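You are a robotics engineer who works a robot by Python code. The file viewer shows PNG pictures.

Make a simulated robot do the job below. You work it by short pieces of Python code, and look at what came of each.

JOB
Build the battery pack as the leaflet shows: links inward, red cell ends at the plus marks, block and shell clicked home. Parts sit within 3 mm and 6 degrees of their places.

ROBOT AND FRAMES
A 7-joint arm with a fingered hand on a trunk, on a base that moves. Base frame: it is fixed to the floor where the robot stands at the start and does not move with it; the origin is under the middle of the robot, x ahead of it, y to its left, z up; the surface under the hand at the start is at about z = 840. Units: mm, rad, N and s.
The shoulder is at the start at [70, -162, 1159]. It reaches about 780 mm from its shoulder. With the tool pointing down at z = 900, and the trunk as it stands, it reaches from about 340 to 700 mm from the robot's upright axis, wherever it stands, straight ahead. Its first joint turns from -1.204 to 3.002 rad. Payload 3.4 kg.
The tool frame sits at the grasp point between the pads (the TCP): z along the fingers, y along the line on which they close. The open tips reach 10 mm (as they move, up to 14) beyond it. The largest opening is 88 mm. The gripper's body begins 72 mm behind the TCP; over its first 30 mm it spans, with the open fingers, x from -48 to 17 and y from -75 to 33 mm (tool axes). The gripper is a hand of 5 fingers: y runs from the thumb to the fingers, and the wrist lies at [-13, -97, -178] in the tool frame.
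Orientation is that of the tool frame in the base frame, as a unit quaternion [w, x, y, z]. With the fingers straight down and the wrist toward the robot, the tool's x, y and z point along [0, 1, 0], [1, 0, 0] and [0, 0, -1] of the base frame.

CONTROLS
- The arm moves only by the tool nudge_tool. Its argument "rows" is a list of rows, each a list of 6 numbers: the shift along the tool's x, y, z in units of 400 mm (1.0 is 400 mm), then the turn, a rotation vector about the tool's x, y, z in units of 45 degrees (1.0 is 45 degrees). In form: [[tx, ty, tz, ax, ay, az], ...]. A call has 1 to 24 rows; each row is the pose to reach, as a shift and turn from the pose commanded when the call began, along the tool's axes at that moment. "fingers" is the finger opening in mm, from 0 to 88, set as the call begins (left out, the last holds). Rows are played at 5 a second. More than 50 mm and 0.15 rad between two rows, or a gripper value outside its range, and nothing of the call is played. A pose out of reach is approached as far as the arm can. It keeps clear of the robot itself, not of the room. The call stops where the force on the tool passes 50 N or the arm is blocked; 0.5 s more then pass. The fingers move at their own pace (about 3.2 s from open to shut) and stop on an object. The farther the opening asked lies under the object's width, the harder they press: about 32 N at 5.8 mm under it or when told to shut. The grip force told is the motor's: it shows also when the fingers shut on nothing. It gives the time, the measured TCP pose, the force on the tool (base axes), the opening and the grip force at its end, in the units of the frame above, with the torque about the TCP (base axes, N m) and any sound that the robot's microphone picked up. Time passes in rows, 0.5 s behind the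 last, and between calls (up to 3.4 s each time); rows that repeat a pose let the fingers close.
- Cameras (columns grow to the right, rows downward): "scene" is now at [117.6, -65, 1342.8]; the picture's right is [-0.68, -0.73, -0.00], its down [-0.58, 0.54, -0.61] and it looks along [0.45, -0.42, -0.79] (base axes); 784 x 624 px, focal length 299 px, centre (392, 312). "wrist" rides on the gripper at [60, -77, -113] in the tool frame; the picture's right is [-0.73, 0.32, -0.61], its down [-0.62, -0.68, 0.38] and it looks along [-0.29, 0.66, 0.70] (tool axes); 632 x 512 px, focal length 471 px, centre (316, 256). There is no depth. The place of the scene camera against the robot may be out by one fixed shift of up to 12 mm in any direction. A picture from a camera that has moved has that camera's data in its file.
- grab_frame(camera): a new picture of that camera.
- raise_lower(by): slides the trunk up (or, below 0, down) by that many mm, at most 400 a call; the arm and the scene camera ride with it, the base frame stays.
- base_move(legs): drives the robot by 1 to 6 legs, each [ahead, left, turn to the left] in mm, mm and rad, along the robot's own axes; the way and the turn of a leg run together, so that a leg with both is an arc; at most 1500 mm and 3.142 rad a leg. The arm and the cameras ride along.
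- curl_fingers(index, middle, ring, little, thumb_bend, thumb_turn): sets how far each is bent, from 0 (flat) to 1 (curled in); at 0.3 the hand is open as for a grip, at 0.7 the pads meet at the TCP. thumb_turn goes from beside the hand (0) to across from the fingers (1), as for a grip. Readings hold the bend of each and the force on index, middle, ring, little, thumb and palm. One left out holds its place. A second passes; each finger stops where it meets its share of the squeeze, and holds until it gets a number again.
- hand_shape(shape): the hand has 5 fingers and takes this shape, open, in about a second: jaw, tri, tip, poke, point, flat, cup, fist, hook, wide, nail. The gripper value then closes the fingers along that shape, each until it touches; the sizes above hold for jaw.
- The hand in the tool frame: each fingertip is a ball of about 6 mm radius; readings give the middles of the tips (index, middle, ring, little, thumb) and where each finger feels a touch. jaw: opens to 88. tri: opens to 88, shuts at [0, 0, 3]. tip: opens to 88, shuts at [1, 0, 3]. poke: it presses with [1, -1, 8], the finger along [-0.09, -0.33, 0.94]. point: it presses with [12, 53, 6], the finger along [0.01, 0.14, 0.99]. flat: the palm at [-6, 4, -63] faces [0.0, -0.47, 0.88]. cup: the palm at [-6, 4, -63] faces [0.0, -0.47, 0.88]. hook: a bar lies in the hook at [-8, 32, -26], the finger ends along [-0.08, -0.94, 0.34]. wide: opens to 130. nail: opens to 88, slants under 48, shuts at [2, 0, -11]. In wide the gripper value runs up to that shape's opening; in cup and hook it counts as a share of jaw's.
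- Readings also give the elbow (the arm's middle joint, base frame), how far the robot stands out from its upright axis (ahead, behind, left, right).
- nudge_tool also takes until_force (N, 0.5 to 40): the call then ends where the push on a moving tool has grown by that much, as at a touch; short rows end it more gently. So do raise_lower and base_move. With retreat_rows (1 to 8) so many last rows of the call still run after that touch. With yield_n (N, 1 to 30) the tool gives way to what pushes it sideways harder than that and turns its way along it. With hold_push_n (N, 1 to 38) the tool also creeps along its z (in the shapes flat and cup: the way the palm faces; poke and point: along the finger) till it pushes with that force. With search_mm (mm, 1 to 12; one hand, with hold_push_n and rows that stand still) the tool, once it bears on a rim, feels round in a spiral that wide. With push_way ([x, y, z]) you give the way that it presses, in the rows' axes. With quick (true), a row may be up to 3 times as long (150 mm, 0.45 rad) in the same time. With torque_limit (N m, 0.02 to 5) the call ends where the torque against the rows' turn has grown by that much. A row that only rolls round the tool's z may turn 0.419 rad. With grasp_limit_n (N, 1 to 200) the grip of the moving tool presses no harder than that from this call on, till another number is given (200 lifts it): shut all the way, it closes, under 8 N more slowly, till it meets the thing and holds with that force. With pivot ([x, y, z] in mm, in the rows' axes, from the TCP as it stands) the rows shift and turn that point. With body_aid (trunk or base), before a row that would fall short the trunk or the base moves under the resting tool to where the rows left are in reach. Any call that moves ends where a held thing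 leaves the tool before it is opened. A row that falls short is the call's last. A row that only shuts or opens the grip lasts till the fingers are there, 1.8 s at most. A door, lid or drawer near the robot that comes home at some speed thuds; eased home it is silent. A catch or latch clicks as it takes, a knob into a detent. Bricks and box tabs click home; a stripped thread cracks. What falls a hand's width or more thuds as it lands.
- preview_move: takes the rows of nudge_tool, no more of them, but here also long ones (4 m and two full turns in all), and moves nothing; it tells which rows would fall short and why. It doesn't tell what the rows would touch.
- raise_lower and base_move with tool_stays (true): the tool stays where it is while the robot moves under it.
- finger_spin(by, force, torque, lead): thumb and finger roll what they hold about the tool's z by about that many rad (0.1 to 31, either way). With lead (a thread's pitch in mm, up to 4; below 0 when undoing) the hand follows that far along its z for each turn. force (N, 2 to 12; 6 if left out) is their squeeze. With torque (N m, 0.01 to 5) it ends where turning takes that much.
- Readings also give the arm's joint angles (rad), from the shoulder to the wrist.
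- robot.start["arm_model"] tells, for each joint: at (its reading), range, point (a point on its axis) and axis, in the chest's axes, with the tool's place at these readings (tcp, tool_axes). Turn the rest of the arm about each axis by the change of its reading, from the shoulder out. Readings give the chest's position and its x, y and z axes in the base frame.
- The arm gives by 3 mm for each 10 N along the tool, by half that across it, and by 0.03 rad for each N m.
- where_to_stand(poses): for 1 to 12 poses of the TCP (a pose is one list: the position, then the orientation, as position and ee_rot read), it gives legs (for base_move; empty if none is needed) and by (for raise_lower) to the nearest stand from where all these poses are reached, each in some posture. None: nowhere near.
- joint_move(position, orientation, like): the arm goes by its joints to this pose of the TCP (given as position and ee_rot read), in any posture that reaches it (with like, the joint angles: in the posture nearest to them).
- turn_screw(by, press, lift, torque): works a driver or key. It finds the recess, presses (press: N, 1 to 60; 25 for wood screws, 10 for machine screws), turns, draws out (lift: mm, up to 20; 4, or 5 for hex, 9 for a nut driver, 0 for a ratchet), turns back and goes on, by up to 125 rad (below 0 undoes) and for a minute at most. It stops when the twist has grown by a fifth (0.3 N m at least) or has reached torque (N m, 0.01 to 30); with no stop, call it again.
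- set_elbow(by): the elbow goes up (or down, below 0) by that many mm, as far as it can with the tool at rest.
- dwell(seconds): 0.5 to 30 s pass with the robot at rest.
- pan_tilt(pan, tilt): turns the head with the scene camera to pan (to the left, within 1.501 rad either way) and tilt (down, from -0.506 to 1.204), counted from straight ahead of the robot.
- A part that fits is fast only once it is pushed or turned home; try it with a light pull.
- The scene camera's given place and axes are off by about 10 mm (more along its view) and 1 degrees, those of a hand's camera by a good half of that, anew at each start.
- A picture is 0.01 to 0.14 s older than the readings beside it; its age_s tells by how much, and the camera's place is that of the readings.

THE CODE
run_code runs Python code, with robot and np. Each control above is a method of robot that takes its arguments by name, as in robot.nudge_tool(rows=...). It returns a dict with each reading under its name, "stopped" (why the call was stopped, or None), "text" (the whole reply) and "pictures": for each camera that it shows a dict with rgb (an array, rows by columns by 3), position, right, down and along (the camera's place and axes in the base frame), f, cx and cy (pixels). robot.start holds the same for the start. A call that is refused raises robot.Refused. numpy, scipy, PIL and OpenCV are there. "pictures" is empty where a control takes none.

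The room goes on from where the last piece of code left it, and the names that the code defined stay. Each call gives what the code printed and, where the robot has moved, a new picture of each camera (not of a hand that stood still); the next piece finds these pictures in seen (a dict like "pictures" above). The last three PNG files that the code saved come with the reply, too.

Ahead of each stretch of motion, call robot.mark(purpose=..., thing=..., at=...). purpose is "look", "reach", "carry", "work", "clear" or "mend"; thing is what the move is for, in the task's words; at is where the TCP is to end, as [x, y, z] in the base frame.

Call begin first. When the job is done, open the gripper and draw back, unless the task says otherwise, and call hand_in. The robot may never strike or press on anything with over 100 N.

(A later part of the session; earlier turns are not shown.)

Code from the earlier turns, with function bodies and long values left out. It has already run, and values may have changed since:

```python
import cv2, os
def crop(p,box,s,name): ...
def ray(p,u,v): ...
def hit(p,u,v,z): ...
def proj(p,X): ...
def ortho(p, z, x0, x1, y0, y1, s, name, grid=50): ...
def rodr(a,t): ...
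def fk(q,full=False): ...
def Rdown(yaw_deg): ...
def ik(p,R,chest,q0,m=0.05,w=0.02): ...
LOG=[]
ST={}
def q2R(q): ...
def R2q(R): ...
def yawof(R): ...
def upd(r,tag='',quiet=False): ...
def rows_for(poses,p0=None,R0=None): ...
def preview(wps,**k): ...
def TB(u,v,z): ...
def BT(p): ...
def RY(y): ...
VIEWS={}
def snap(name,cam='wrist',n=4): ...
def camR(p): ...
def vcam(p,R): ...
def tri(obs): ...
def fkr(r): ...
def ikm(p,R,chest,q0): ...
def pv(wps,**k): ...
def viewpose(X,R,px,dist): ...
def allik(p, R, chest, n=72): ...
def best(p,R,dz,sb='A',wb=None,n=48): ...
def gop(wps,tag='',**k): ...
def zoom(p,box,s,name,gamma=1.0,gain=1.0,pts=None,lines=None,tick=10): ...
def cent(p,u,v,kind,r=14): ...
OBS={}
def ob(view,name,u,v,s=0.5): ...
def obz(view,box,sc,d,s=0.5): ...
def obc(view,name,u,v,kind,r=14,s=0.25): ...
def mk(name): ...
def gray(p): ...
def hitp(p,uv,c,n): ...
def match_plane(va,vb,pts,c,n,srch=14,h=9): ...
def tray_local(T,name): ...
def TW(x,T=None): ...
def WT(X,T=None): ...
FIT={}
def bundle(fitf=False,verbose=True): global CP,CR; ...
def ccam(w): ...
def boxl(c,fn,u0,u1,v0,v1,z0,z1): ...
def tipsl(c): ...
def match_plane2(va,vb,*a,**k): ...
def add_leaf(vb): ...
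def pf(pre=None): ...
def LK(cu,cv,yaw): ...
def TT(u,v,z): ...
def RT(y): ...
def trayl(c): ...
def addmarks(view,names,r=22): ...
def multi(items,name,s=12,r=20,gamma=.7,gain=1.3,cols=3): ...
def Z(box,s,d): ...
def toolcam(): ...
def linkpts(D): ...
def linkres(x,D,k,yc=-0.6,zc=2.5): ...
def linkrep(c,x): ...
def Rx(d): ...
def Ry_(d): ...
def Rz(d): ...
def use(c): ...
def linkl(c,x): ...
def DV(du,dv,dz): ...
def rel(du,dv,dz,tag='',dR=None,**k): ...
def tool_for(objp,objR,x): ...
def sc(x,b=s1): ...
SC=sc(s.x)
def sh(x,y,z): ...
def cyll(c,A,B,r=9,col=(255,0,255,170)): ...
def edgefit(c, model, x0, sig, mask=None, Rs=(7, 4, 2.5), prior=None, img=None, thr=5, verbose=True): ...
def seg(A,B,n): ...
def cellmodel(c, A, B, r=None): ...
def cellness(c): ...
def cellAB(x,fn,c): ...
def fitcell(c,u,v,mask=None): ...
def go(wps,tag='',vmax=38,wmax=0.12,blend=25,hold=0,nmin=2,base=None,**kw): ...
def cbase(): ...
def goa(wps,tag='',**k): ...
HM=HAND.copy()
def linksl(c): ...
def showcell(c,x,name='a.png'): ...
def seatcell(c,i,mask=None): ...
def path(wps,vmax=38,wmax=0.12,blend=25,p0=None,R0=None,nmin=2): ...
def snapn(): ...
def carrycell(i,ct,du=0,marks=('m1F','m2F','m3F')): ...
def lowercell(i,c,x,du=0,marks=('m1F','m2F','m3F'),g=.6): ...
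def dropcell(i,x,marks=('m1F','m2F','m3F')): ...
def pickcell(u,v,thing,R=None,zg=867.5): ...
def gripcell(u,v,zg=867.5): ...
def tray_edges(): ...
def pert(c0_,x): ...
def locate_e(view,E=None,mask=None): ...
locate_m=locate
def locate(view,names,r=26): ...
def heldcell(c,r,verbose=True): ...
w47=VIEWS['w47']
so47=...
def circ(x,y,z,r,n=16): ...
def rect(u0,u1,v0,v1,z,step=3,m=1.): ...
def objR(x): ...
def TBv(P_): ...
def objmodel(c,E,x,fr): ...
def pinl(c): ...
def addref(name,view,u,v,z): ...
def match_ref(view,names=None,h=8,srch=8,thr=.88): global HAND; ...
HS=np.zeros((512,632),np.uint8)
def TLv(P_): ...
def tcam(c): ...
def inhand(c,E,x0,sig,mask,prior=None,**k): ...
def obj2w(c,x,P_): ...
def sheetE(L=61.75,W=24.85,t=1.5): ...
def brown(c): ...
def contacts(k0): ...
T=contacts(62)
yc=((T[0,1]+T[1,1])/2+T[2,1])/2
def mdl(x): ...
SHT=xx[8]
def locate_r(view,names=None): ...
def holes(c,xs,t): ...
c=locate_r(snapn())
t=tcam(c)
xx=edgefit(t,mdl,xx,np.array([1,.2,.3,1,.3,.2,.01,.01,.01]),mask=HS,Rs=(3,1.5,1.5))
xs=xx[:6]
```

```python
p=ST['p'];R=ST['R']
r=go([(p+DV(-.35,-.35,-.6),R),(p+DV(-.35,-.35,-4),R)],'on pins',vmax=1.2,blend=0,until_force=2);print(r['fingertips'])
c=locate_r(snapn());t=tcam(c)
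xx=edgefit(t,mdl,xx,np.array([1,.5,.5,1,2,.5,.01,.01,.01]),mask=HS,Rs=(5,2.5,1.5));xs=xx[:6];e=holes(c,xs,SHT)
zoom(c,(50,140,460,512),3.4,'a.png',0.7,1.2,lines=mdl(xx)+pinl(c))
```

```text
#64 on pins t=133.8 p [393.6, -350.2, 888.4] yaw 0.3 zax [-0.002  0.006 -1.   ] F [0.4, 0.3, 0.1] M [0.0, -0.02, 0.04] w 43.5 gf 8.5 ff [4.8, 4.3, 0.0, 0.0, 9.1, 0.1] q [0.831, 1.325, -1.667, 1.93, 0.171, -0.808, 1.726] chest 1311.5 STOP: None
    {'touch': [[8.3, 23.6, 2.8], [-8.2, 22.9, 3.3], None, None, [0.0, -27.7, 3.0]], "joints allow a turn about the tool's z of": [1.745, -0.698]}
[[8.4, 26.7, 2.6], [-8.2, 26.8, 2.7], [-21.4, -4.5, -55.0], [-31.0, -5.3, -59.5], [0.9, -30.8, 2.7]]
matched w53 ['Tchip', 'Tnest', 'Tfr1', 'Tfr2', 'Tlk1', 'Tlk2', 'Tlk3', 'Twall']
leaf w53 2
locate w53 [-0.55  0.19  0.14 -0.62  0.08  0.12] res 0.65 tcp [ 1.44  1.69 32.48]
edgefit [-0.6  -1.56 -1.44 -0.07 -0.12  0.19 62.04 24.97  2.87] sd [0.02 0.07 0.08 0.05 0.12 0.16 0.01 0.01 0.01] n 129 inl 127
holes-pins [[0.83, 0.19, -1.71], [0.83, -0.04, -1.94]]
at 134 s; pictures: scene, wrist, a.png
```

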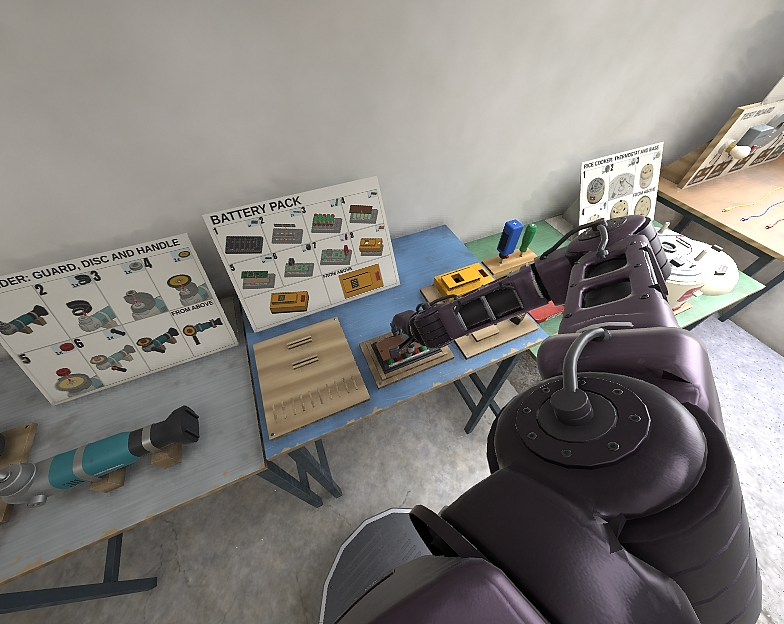

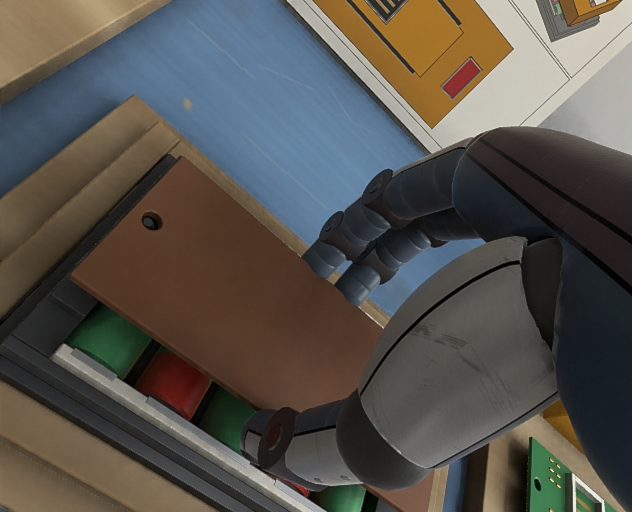

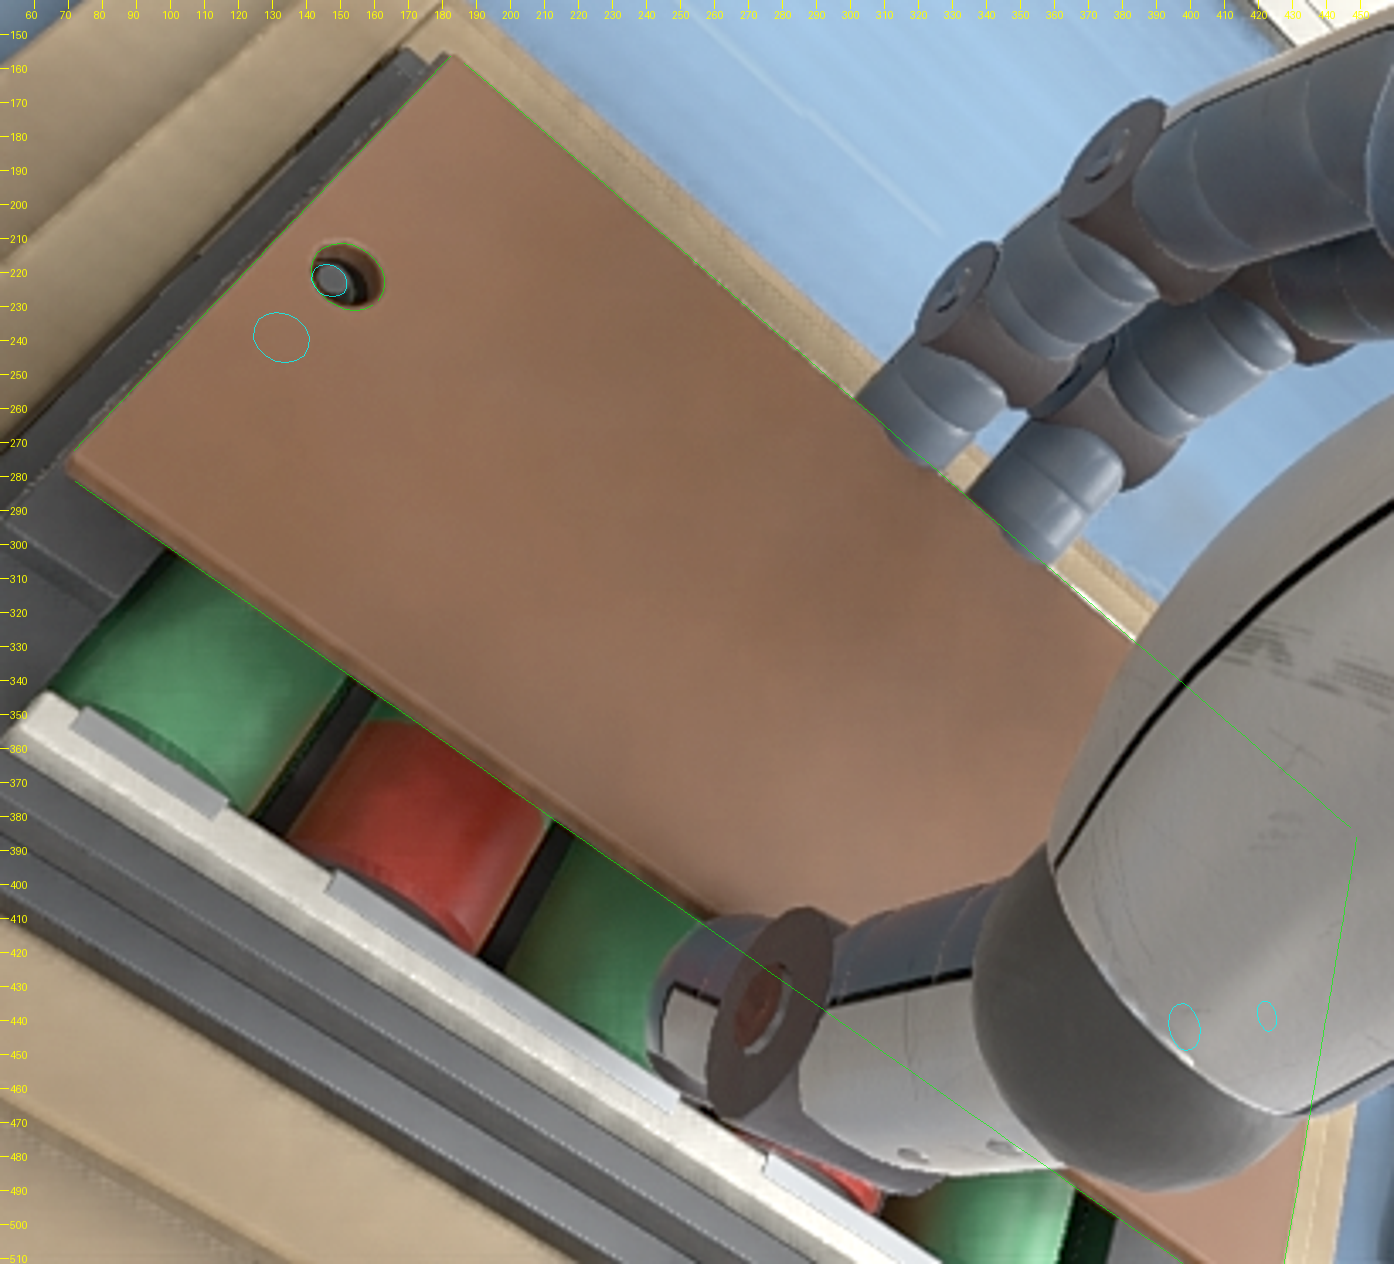

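```python
p=ST['p'];R=ST['R']
r=go([(p+DV(-.5,0,-.6),R),(p+DV(-.5,0,-4.8),R)],'on pins',vmax=1.4,blend=0,until_force=2.5);print(r['fingertips'])
c=locate_r(snapn());t=tcam(c)
xx=edgefit(t,mdl,xx,np.array([1,.5,.5,1,2,.5,.01,.01,.01]),mask=HS,Rs=(5,2.5,1.5));xs=xx[:6];e=holes(c,xs,SHT)
zoom(c,(50,140,460,512),3,'a.png',0.7,1.2,lines=mdl(xx)+pinl(c))
if e[:,2].max()<-4:
    robot.mark(purpose='clear',thing='insulating sheet',at=list(ST['p']))
    r=rel(0,0,0,'release',fingers=58)
    c=locate_r(snapn())
    zoom(c,(50,140,460,512),3.4,'b.png',0.7,1.2,lines=objmodel(c,sheetE(62,25,2.7),np.array([0,0,21.1,0,0,0]),TW)+pinl(c))
```

```text
#65 on pins t=135.0 p [393.9, -350.8, 883.8] yaw 0.3 zax [-0.002  0.006 -1.   ] F [-1.4, 0.6, 0.7] M [0.0, 0.01, 0.05] w 43.5 gf 8.7 ff [4.4, 4.0, 0.0, 0.0, 9.3, 0.1] q [0.822, 1.312, -1.667, 1.913, 0.164, -0.803, 1.733] chest 1311.5 STOP: None
    {'touch': [[7.0, 23.0, 3.4], [-8.1, 23.4, 2.4], None, None, [0.3, -27.0, 2.1]], "joints allow a turn about the tool's z of": [1.745, -0.698]}
[[8.4, 26.7, 2.6], [-8.2, 26.8, 2.7], [-21.4, -4.5, -55.0], [-31.0, -5.3, -59.5], [0.9, -30.8, 2.7]]
matched w54 ['Tchip', 'Tnest', 'Tfr1', 'Tfr2', 'Tlk1', 'Tlk2', 'Tlk3', 'Twall']
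leaf w54 2
locate w54 [-0.31  0.16  1.09  0.02  0.34 -0.48] res 0.7 tcp [ 1.33  2.29 28.3 ]
edgefit [-0.44 -1.69 -1.36  0.09  1.85  0.29 62.04 24.97  2.87] sd [0.02 0.07 0.08 0.05 0.1  0.15 0.01 0.01 0.01] n 128 inl 124
holes-pins [[0.81, 0.48, -3.81], [0.73, 0.62, -8.03]]
at 135 s; pictures: scene, wrist, a.png
```

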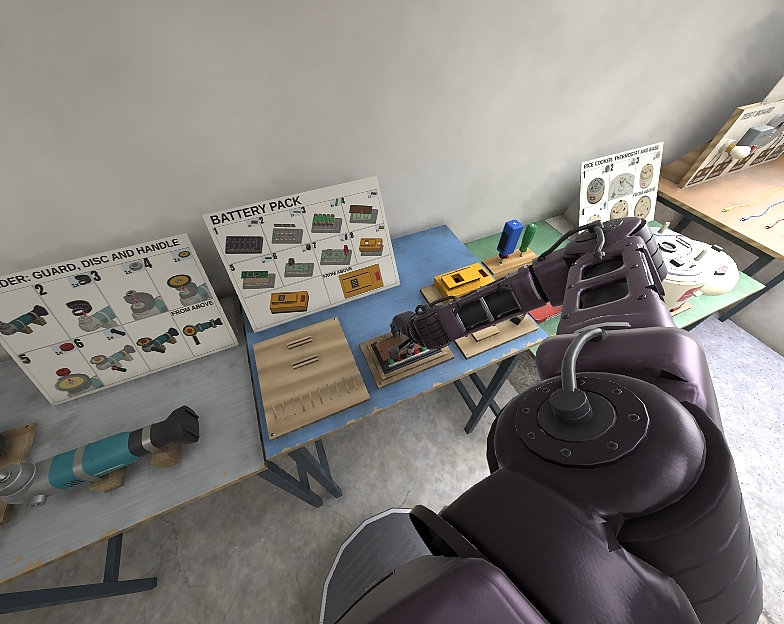

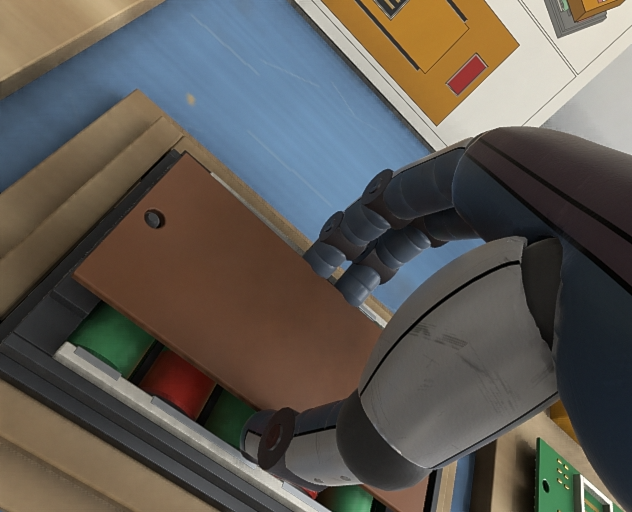

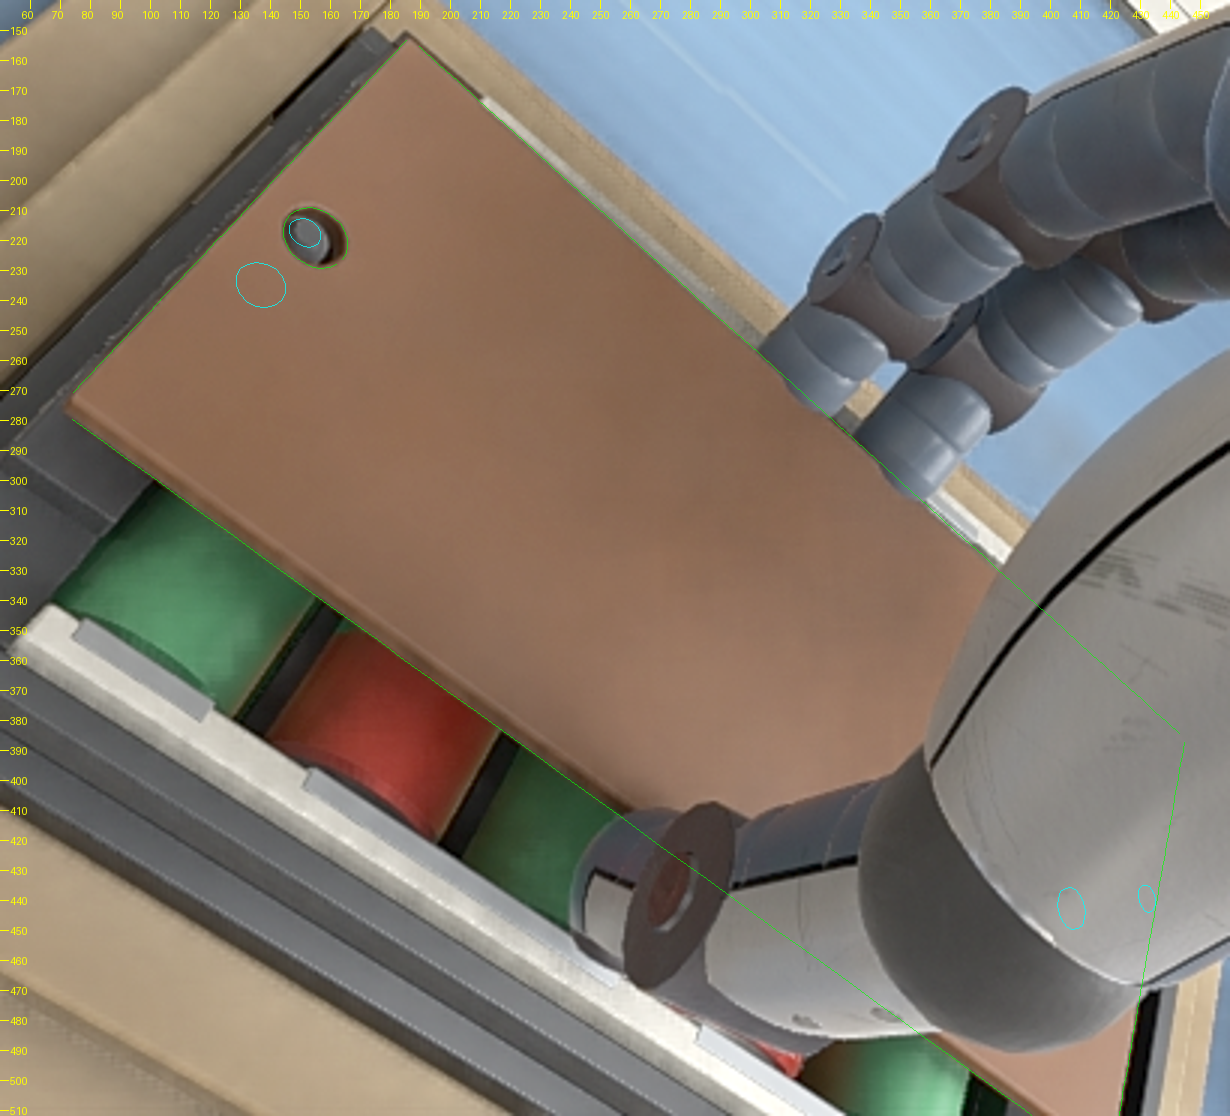

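```python
robot.mark(purpose='clear',thing='insulating sheet',at=list(ST['p']))
r=rel(0,0,0,'release',fingers=57)
c=locate_r(snapn());t=tcam(c)
E=sheetE(62,25,2.8)
x=edgefit(c,lambda x:objmodel(c,E,x,TW),[0,0,21.1,0,0,0],np.array([.7,.5,3,.4,2,1]),mask=HS|HM*0,Rs=(5,2.5,1.5))
zoom(c,(50,140,460,512),3.4,'b.png',0.7,1.2,lines=objmodel(c,E,np.array([0,0,21.1,0,0,0]),TW)+pinl(c))
```

```text
#66 release t=136.5 p [394.2, -351.1, 884.0] yaw 0.1 zax [-0.002  0.003 -1.   ] F [-0.5, 0.1, -0.6] M [0.02, 0.01, 0.0] w 57.3 gf 0.0 ff [0.0, 0.1, 0.0, 0.0, 0.0, 0.0] q [0.822, 1.312, -1.665, 1.913, 0.162, -0.805, 1.733] chest 1311.4 STOP: None
    {'mean force': [-0.82, 0.26, 0.72], "joints allow a turn about the tool's z of": [1.745, -0.698]}
matched w55 ['Tchip', 'Tnest', 'Tfr1', 'Tfr2', 'Tlk1', 'Tlk2', 'Tlk3', 'Twall']
leaf w55 2
locate w55 [-0.79  0.14  0.92  1.37 -1.32  0.76] res 0.9 tcp [ 1.8   2.21 28.37]
edgefit [ 0.71  0.25 21.56  0.04  0.17 -0.49] sd [0.02 0.05 0.08 0.06 0.11 0.12] n 126 inl 124
at 137 s; pictures: scene, wrist, b.png
```

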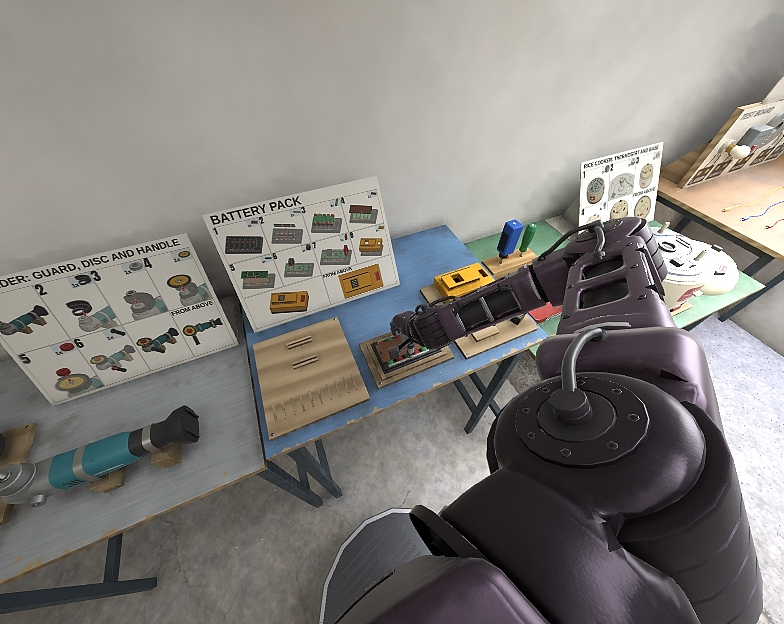

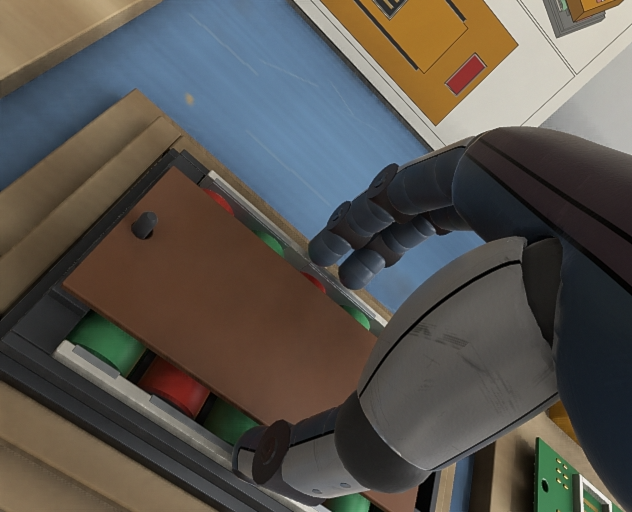

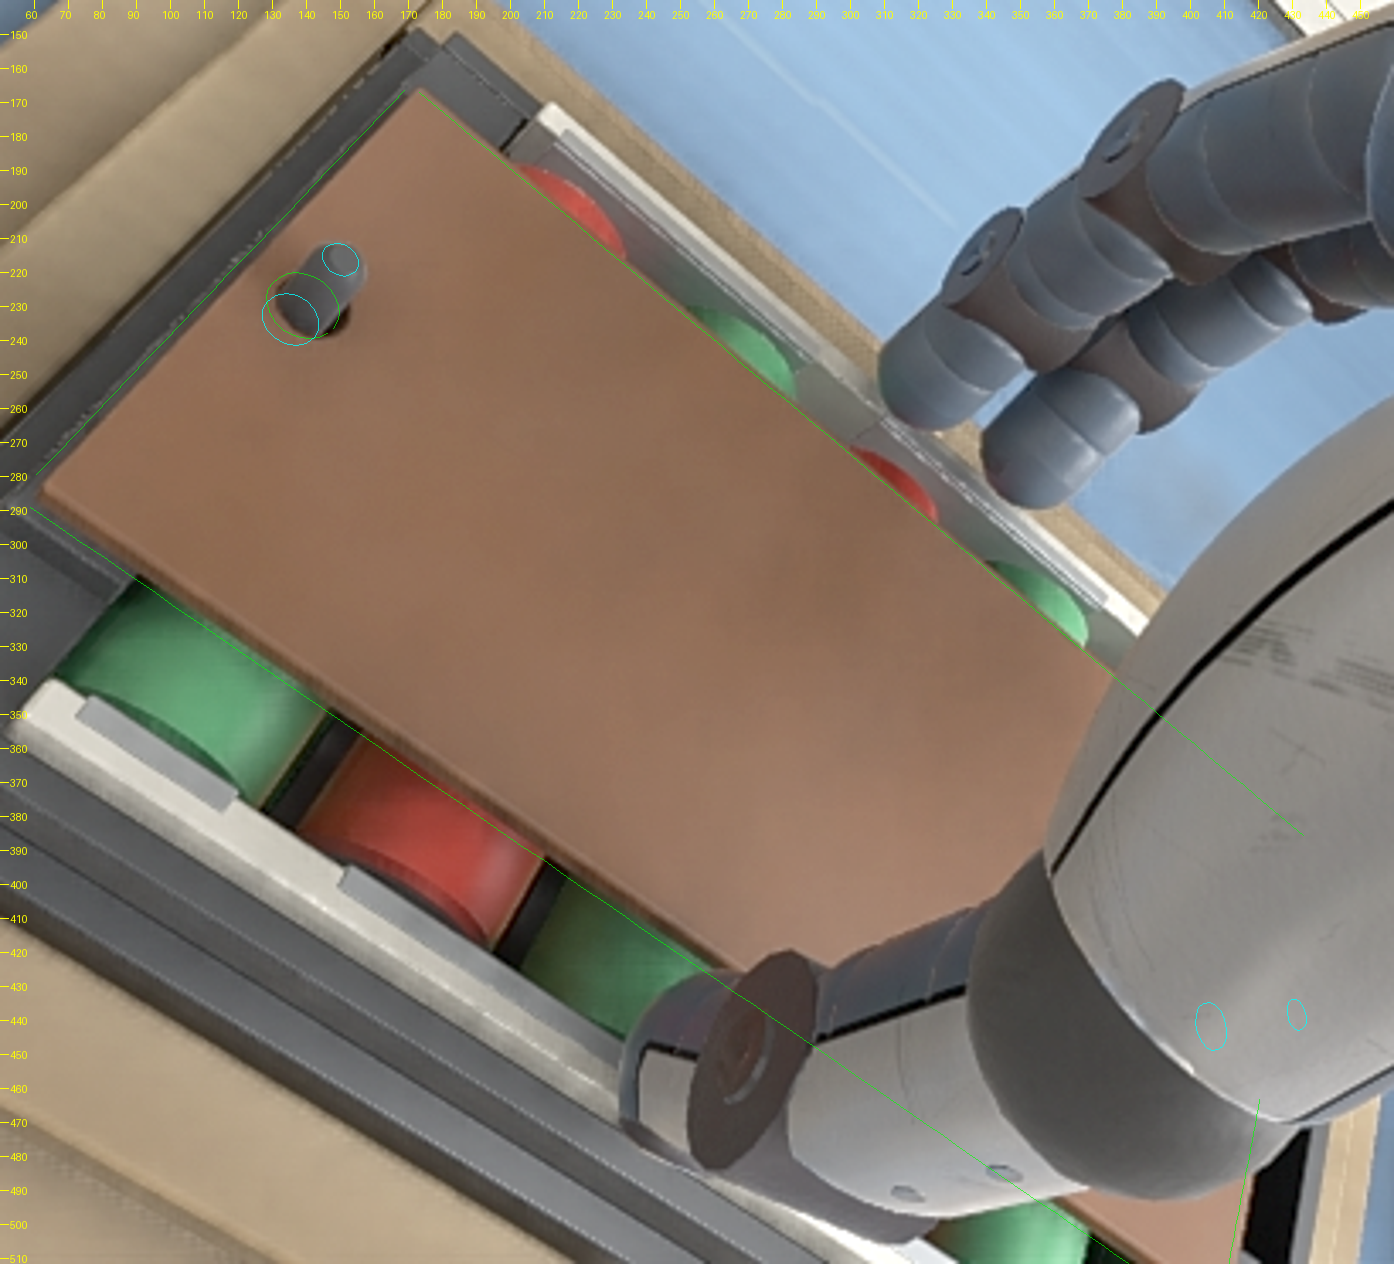

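```python
t=toolcam()
for nm,uv,x_ in[('DIP58',(338,215),13),('PIP58',(384,180),13),('DIP50',(332,225),14),('PIP50',(378,186),14),('DIP88',(349,207),11),('PIP88',(384,186),11)]:
    print(nm,hitp(t,uv,np.array([x_,0,0]),np.array([1.,0,0])).round(1))
c=FIT['w47']
zoom(w47,(245,30,500,300),5,'a.png')
for nm,a,b in[('shell bottom NL',(256,138),(678,374)),('shell top NL',(286,108),(682,322))]:
    print(nm,BT(tri([(c,*a),(SC,345+b[0]/6,200+b[1]/6)])[0]).round(1))
print(BT(hit(c,256,138,851.7)))
```

```text
DIP58 [13.  41.2 -7.4]
PIP58 [ 13.   44.1 -28.4]
DIP50 [14.  33.9 -8.9]
PIP50 [ 14.   39.9 -28.1]
DIP88 [11.  47.  -8.5]
PIP88 [ 11.   45.  -26.2]
shell bottom NL [174.9  96.6 855.2]
shell top NL [175.5 101.9 878. ]
[174.9524326   99.63201024 851.7       ]
at 137 s; pictures: a.png
```

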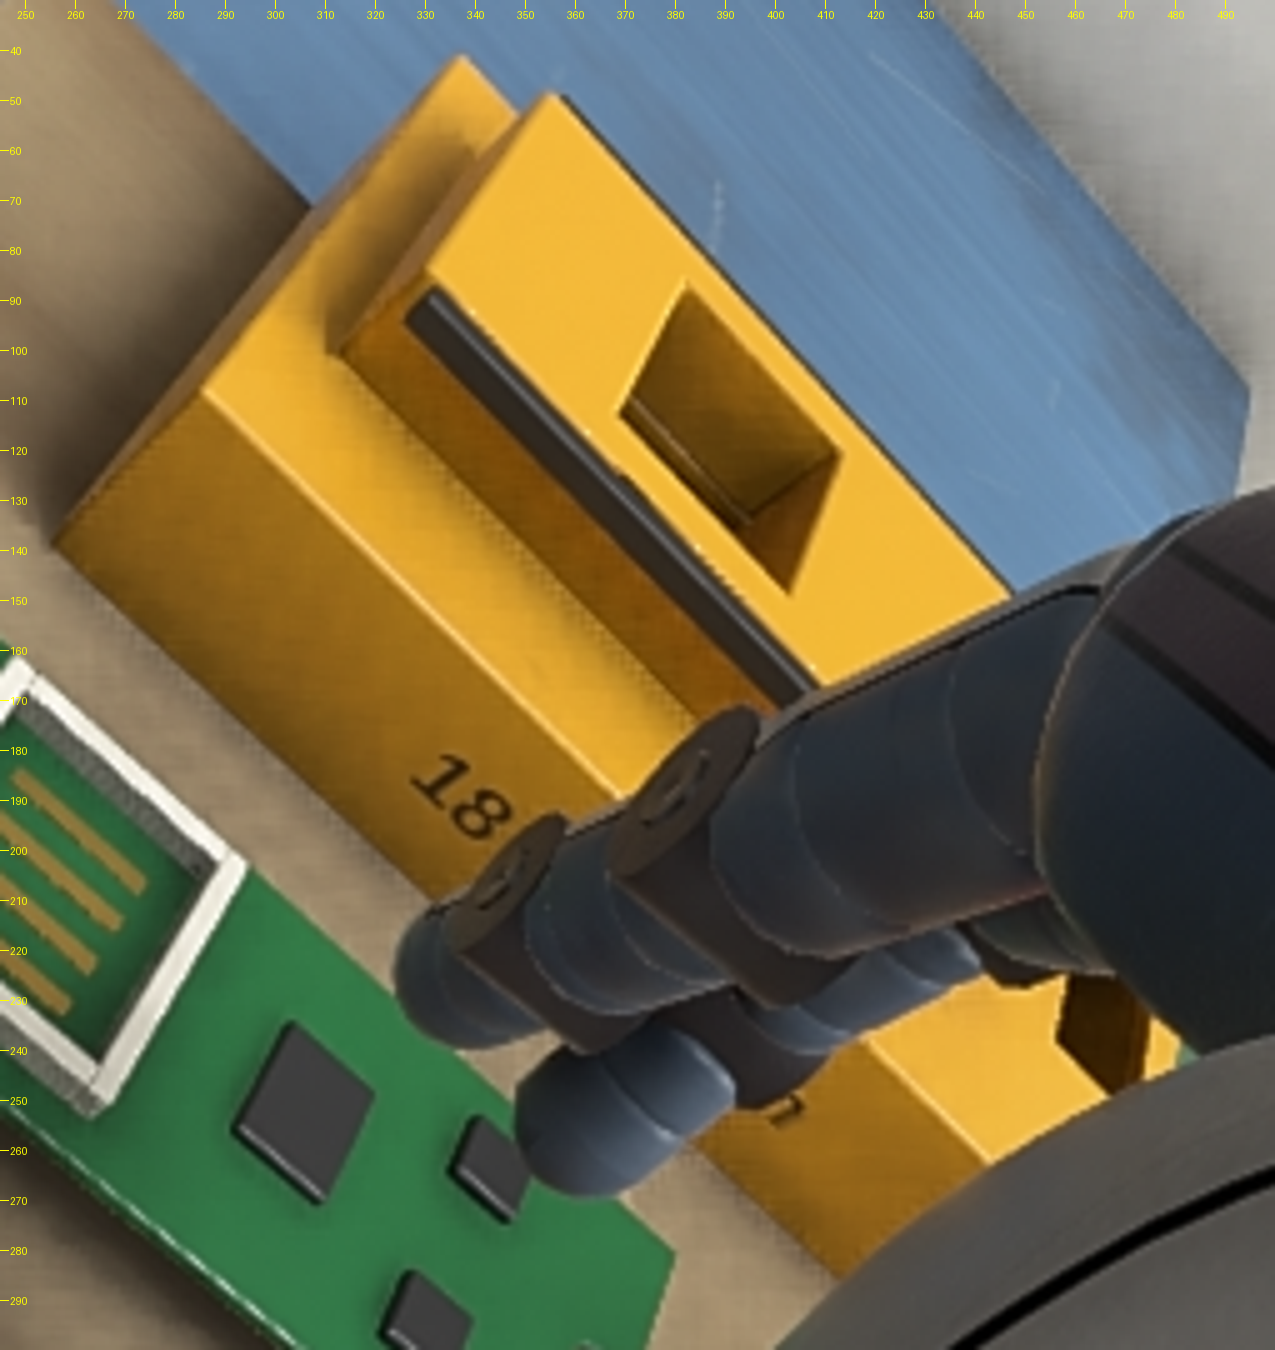

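```python
tgt=TB(210.3,48.3,865.4)
robot.mark(purpose='reach',thing='circuit board',at=list(tgt))
r=goa([(ST['p']+[0,0,28],RY(.3),18),(tgt+DV(-10,-4,48),RY(.3),34),(tgt+DV(0,-1.5,17),RY(.3),12)],'over pcb',blend=15,fingers=51);print(r['fingertips'])
n=snapn();c=ccam(VIEWS[n]);FIT[n]=c;print(n,BT(c['tp']))
def pcbE(L=62,W=21.9,t=2.2,sh=4.0,su=-18.2,a=12.3,b=14.6,wl=2.8):
    E=rect(-L,L,-W,W,0,2)[:3]+[seg((L,-W+1,0),(L,W-1,0),24),circ(-56.25,0,0,2.9,20),circ(56.25,0,0,2.9,20)];E[0][:,2]=-t
    return E
def sockE(su=-18.2,a=12.3,b=14.6,wl=2.8,sh=4.0):
    U=rect(-1,1,-1,1,0,.14,.08)
    return [e*[a,b,1]+[su,0,sh] for e in U]+[e*[a+wl,b+wl,1]+[su,0,sh] for e in U]+[U[0]*[a+wl,b+wl,1]+[su,0,0],U[1]*[a,b,1]+[su,0,0]]
x=edgefit(c,lambda x:objmodel(c,pcbE(),x,TBv),[210.5,48.8,863.3,.3,0,0],np.array([3,3,2,2,.1,.1]),mask=HM)
zoom(c,(0,60,480,512),3,'a.png',0.8,1.1,lines=objmodel(c,pcbE()+sockE(),x,TBv)+tipsl(c),tick=20)
```

```text
#67 over pcb t=139.4 p [353.0, -560.9, 882.1] yaw 0.8 zax [-0.005  0.006 -1.   ] F [0.3, 0.0, 0.3] M [-0.01, -0.04, 0.0] w 50.1 gf 0.0 ff [0.0, 0.0, 0.0, 0.0, 0.1, 0.1] q [0.74, 1.464, -1.682, 1.288, 0.789, -0.023, 1.059] chest 1311.7 STOP: None
    {"joints allow a turn about the tool's z of": [0.0, 0.0]}
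[[7.8, 30.7, 3.4], [-6.4, 31.6, 3.2], [-20.9, -6.1, -47.5], [-31.9, -7.8, -52.2], [-0.4, -32.2, 1.5]]
w56 [210.16699059  47.51200097 881.85431229]
edgefit [210.17  51.67 859.76   0.34  -0.01   0.01] sd [0.04 0.14 0.24 0.08 0.09 0.1 ] n 114 inl 92
at 139 s; pictures: scene, wrist, a.png
```

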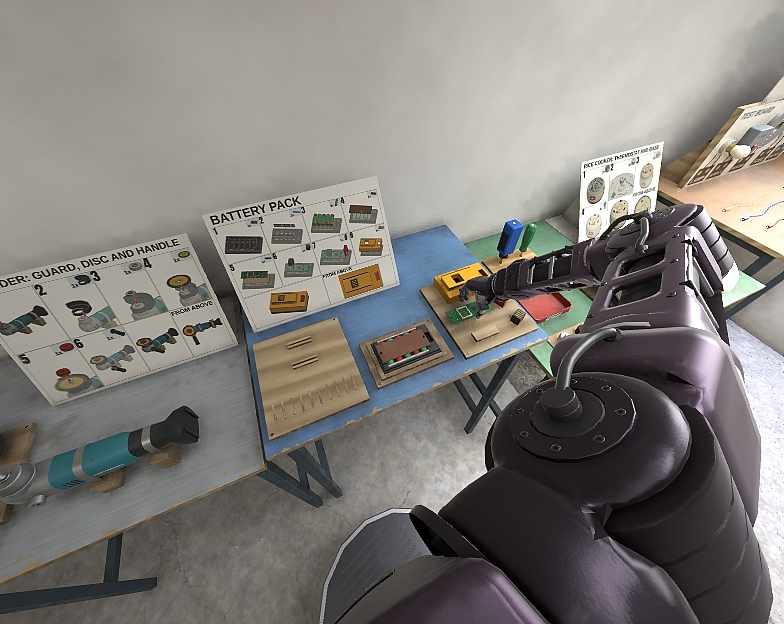

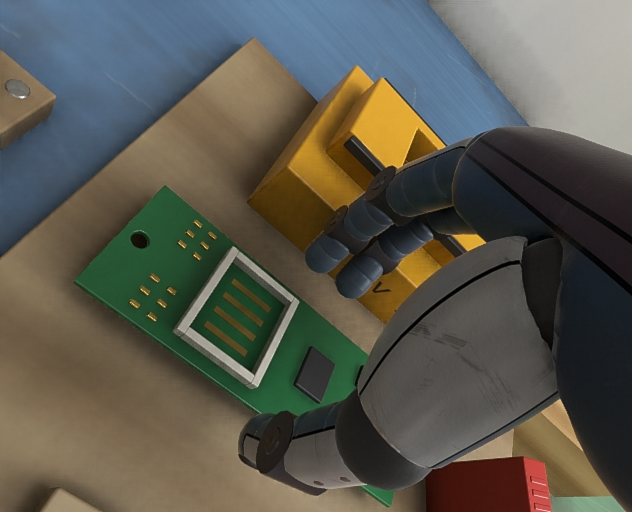

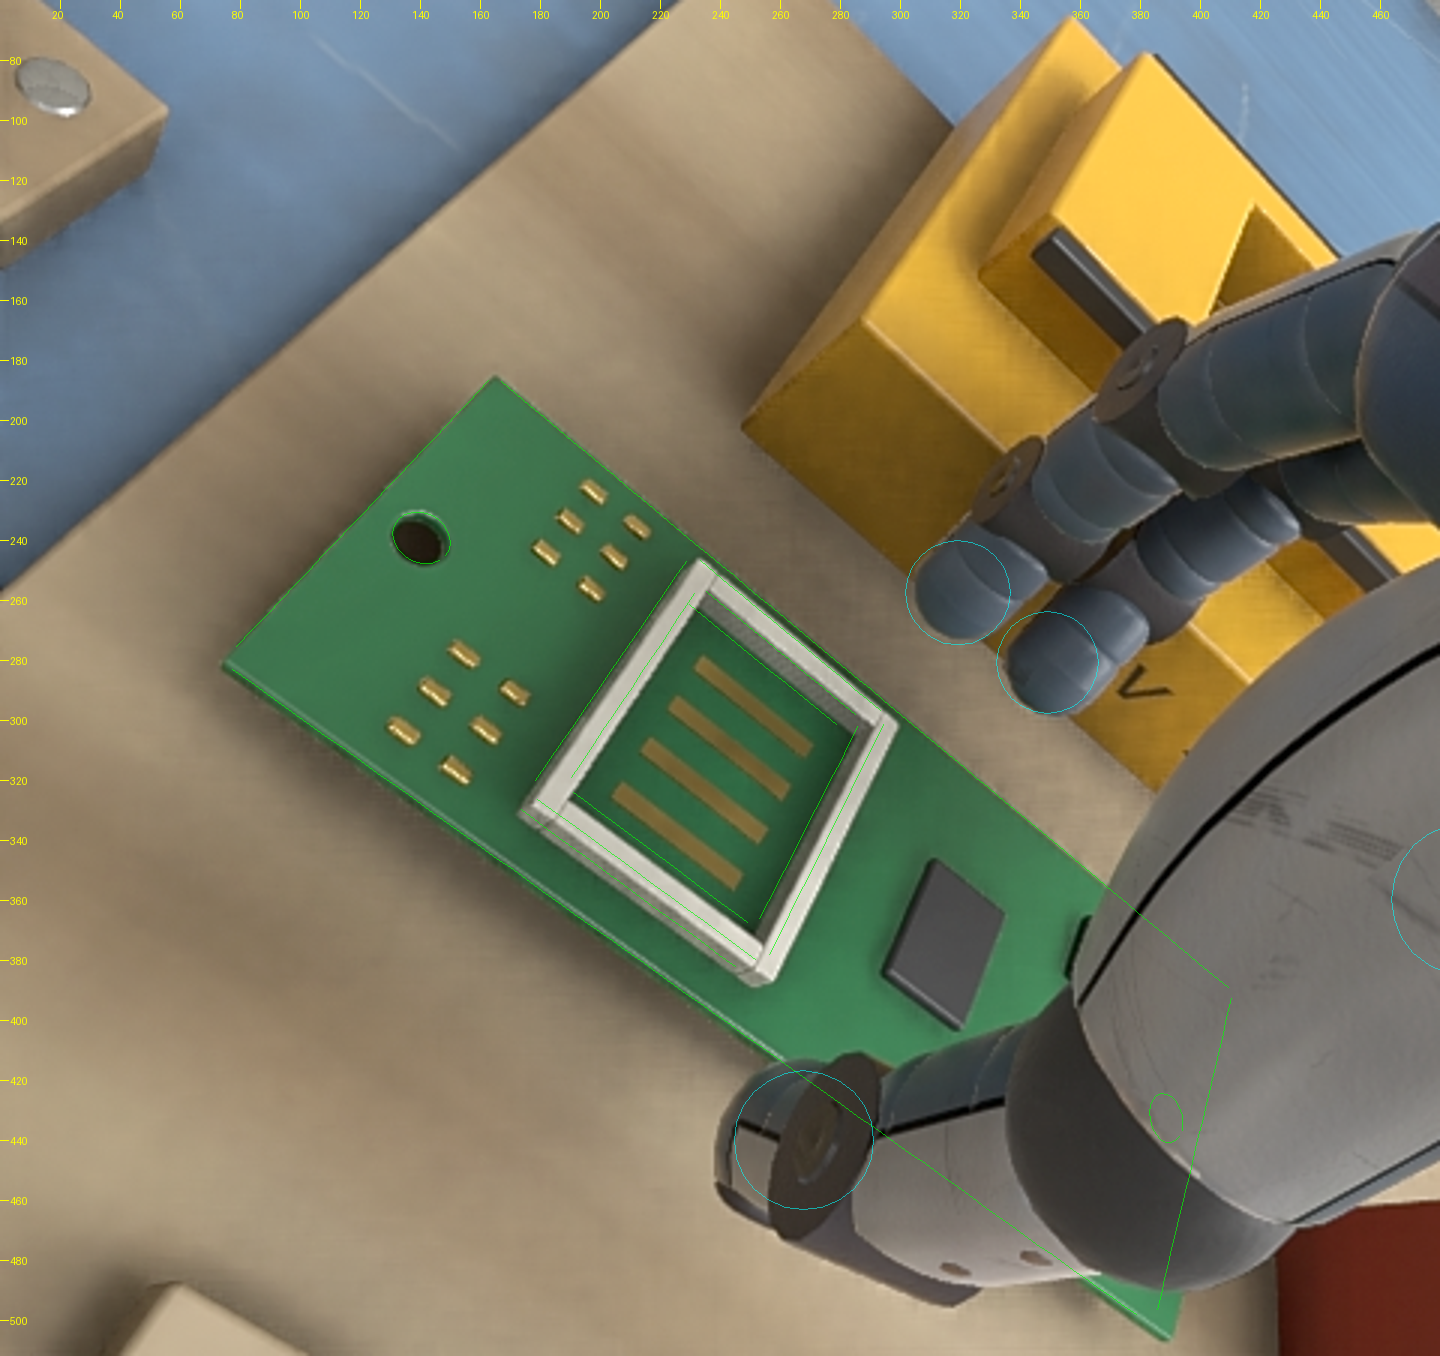

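```python
obz('w56',(0,60),3,dict(P_NL=(223,660),P_FL=(496,374),P_hL=(421,537),P_NR=(1172,1338),P_oFL=(699,558),P_oFR=(899,722),P_oNL=(530,806),P_iFL=(707,592),P_iNL=(569,795),P_oNR=(770,981),P_iFR=(868,727),P_iNR=(756,935),scrFR=(54,86),H_bNL=(740,427),H_tNL=(863,318),H_tFL=(1073,13),H_rFL=(1147,50),H_rNL=(1054,216),H_wFL=(1256,203)),.5)
obz('w47',(245,30),5,dict(H_bNL=(52,540),H_tNL=(203,390),H_tFL=(461,53),H_rFL=(553,90),H_rNL=(427,269),H_wFL=(689,284),H_wNL=(617,413),H_wFR=(843,453),H_wNR=(790,597)),.4)
obz('w48',(0,60),3,dict(H_bNL=(914,172),H_tNL=(1027,62),H_wNL=(1294,85),H_wFR=(1419,124),H_wNR=(1400,210)),.5)
for k in('oNR','iFR','iNR'): ob('w47','P_'+k,*so47[k],.4)
bundle(verbose=False);pf('P_');pf('H_');print(BT(FIT['w56']['tp']))
print(pv([(TB(210.3,48.3,865.4),RY(.3)),(TB(210,47,905),RY(.3)),(TT(0,0,50),RT(0)),(TT(0,0,27),RT(0))],vmax=15))
```

```text
cost 395 n 624 mount [-3.63  2.06  4.98  3.24 -8.91 -6.57 -0.  ] sd [0.24 0.24 0.64 1.21 0.97 1.52 0.01]
{'cu': '-3.10±0.13', 'cv': '12.91±0.13', 'yaw': '0.37±0.08', 'zf': '856.42±0.65', 'pit': '21.64±0.04', 'mo': '20.41±0.04', 'rl': '32.90±0.07', 'rt': '1.11±0.04', 'rh': '8.91±0.10', 'cl': '52.78±0.10', 'cw': '37.05±0.09', 'wh': '13.89±0.12', 'lw': '25.83±0.08', 'lh': '18.34±0.14', 'lt': '9.56±0.11', 'ow': '40.13±0.21', 'pw': '15.48±0.15', 'el': '77.01±0.15'}
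{'P_hL': [154.1, 48.7, 863.1], 'P_NL': [148.7, 27.1, 862.4], 'P_FL': [148.4, 70.6, 862.9], 'P_oFL': [177.3, 65.4, 867.9], 'P_oFR': [207.2, 66.3, 867.4], 'P_oNL': [177.4, 30.7, 867.7], 'P_iFL': [180.1, 62.2, 868.4], 'P_iNL': [180.3, 34.6, 866.5], 'P_NR': [272.9, 27.8, 862.7], 'P_oNR': [207.6, 31.5, 866.7], 'P_iFR': [204.4, 63.1, 867.3], 'P_iNR': [205.1, 35.8, 864.6]}
{'H_bNL': [174.3, 96.4, 854.4], 'H_tNL': [174.8, 98.7, 880.3], 'H_tFL': [174.2, 185.4, 880.9], 'H_rFL': [183.7, 166.8, 895.2], 'H_rNL': [183.3, 115.3, 898.0], 'H_wFL': [209.4, 158.7, 895.7], 'H_wNL': [208.4, 123.7, 897.3], 'H_wFR': [237.5, 161.3, 894.3], 'H_wNR': [236.8, 126.3, 895.8]}
[210.45870784  47.22478715 881.74387842]
every row is in reach
at 139 s; pictures: scene, wrist
```

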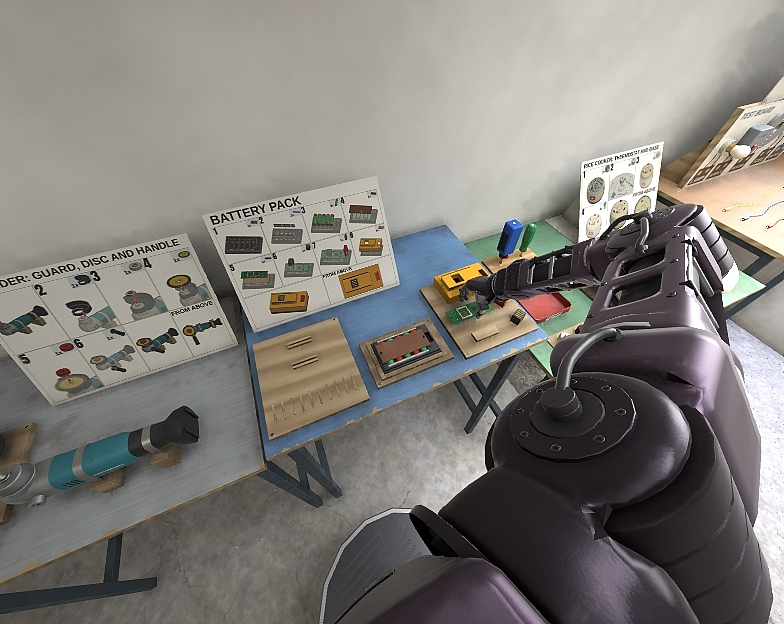

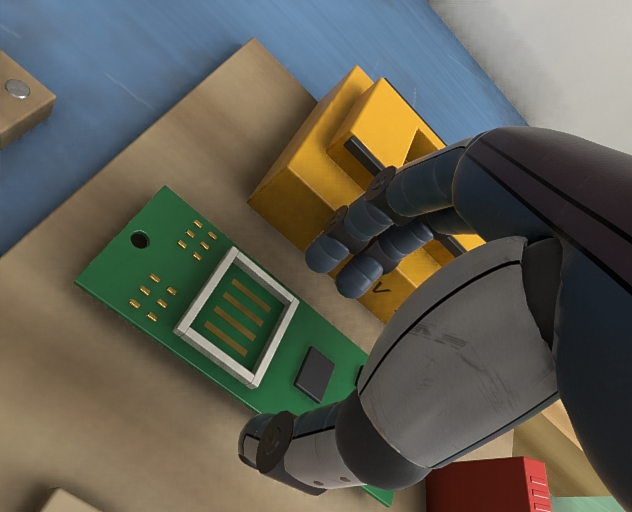

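```python
tgt=TB(210.4,49.2,864.7)
robot.mark(purpose='reach',thing='circuit board',at=list(tgt))
use(FIT['w56'])
r=goa([(tgt+[0,0,11],RY(.4)),(tgt,RY(.4))],'at pcb',vmax=4.5,blend=3,until_force=3)
n=snapn();c=ccam(VIEWS[n]);print(n,BT(c['tp']))
def green(c):
    a=c['rgb'].astype(np.float32)+6;return 200*np.clip((a[...,1]-a[...,0])/a[...,1]/.45+.1,0,1)
PE=pcbE(W=21.85,t=1.8)
x=edgefit(c,lambda x:objmodel(c,PE,x,TBv),[210.6,49.1,862.9,.3,0,0],np.array([3,3,.4,2,.1,.1]),mask=HS,img=green(c))
e=np.array([x[0],x[1]+.5,x[2]+2])-BT(c['tp']);print('err',e)
assert not r['stopped']
if abs(e[2])>1.1 or abs(e[1])>2.5: rel(*(e*.55),'centre')
r=rel(0,0,0,'grip',fingers=0,grasp_limit_n=10);print(r['fingertips'])
n=snapn();c=ccam(VIEWS[n]);print(n,BT(c['tp']))
zoom(c,(0,60,480,512),3,'a.png',0.8,1.1,lines=objmodel(c,PE,x,TBv)+tipsl(c),tick=20)
```

```text
#68 at pcb t=141.4 p [355.3, -561.2, 864.3] yaw 0.3 zax [ 0.003  0.002 -1.   ] F [-0.3, 0.1, 0.4] M [-0.01, -0.02, 0.0] w 50.1 gf 0.1 ff [0.0, 0.0, 0.0, 0.0, 0.0, 0.0] q [0.501, 1.408, -1.429, 1.223, 0.742, -0.021, 1.075] chest 1311.7 STOP: None
    {"joints allow a turn about the tool's z of": [0.0, 0.0]}
w57 [209.27562601  50.85449951 864.26777606]
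edgefit [210.25  49.26 863.24   0.26  -0.09  -0.07] sd [0.04 0.07 0.09 0.07 0.08 0.09] n 104 inl 89
err [ 0.97178861 -1.09114273  0.9729053 ]
#69 grip t=142.9 p [355.7, -561.0, 864.2] yaw 0.1 zax [ 0.002  0.001 -1.   ] F [-2.0, 0.2, 1.5] M [0.02, 0.02, -0.04] w 26.9 gf 10.1 ff [2.0, 1.8, 0.0, 0.0, 5.3, 0.0] q [0.475, 1.412, -1.398, 1.23, 0.737, -0.026, 1.075] chest 1311.8 STOP: None
    {'mean force': [-0.77, -0.15, -0.12], 'touch': [[7.1, 13.4, 4.7], [-7.2, 12.4, 4.3], None, None, [1.1, -13.7, 3.8]], "joints allow a turn about the tool's z of": [0.0, 0.0]}
[[7.0, 16.7, 3.1], [-7.1, 16.9, 1.6], [-20.9, -5.2, -51.1], [-30.1, -7.3, -55.0], [0.7, -17.2, 2.0]]
w58 [209.43045826  50.18525567 864.3170877 ]
at 143 s; pictures: scene, wrist, a.png
```

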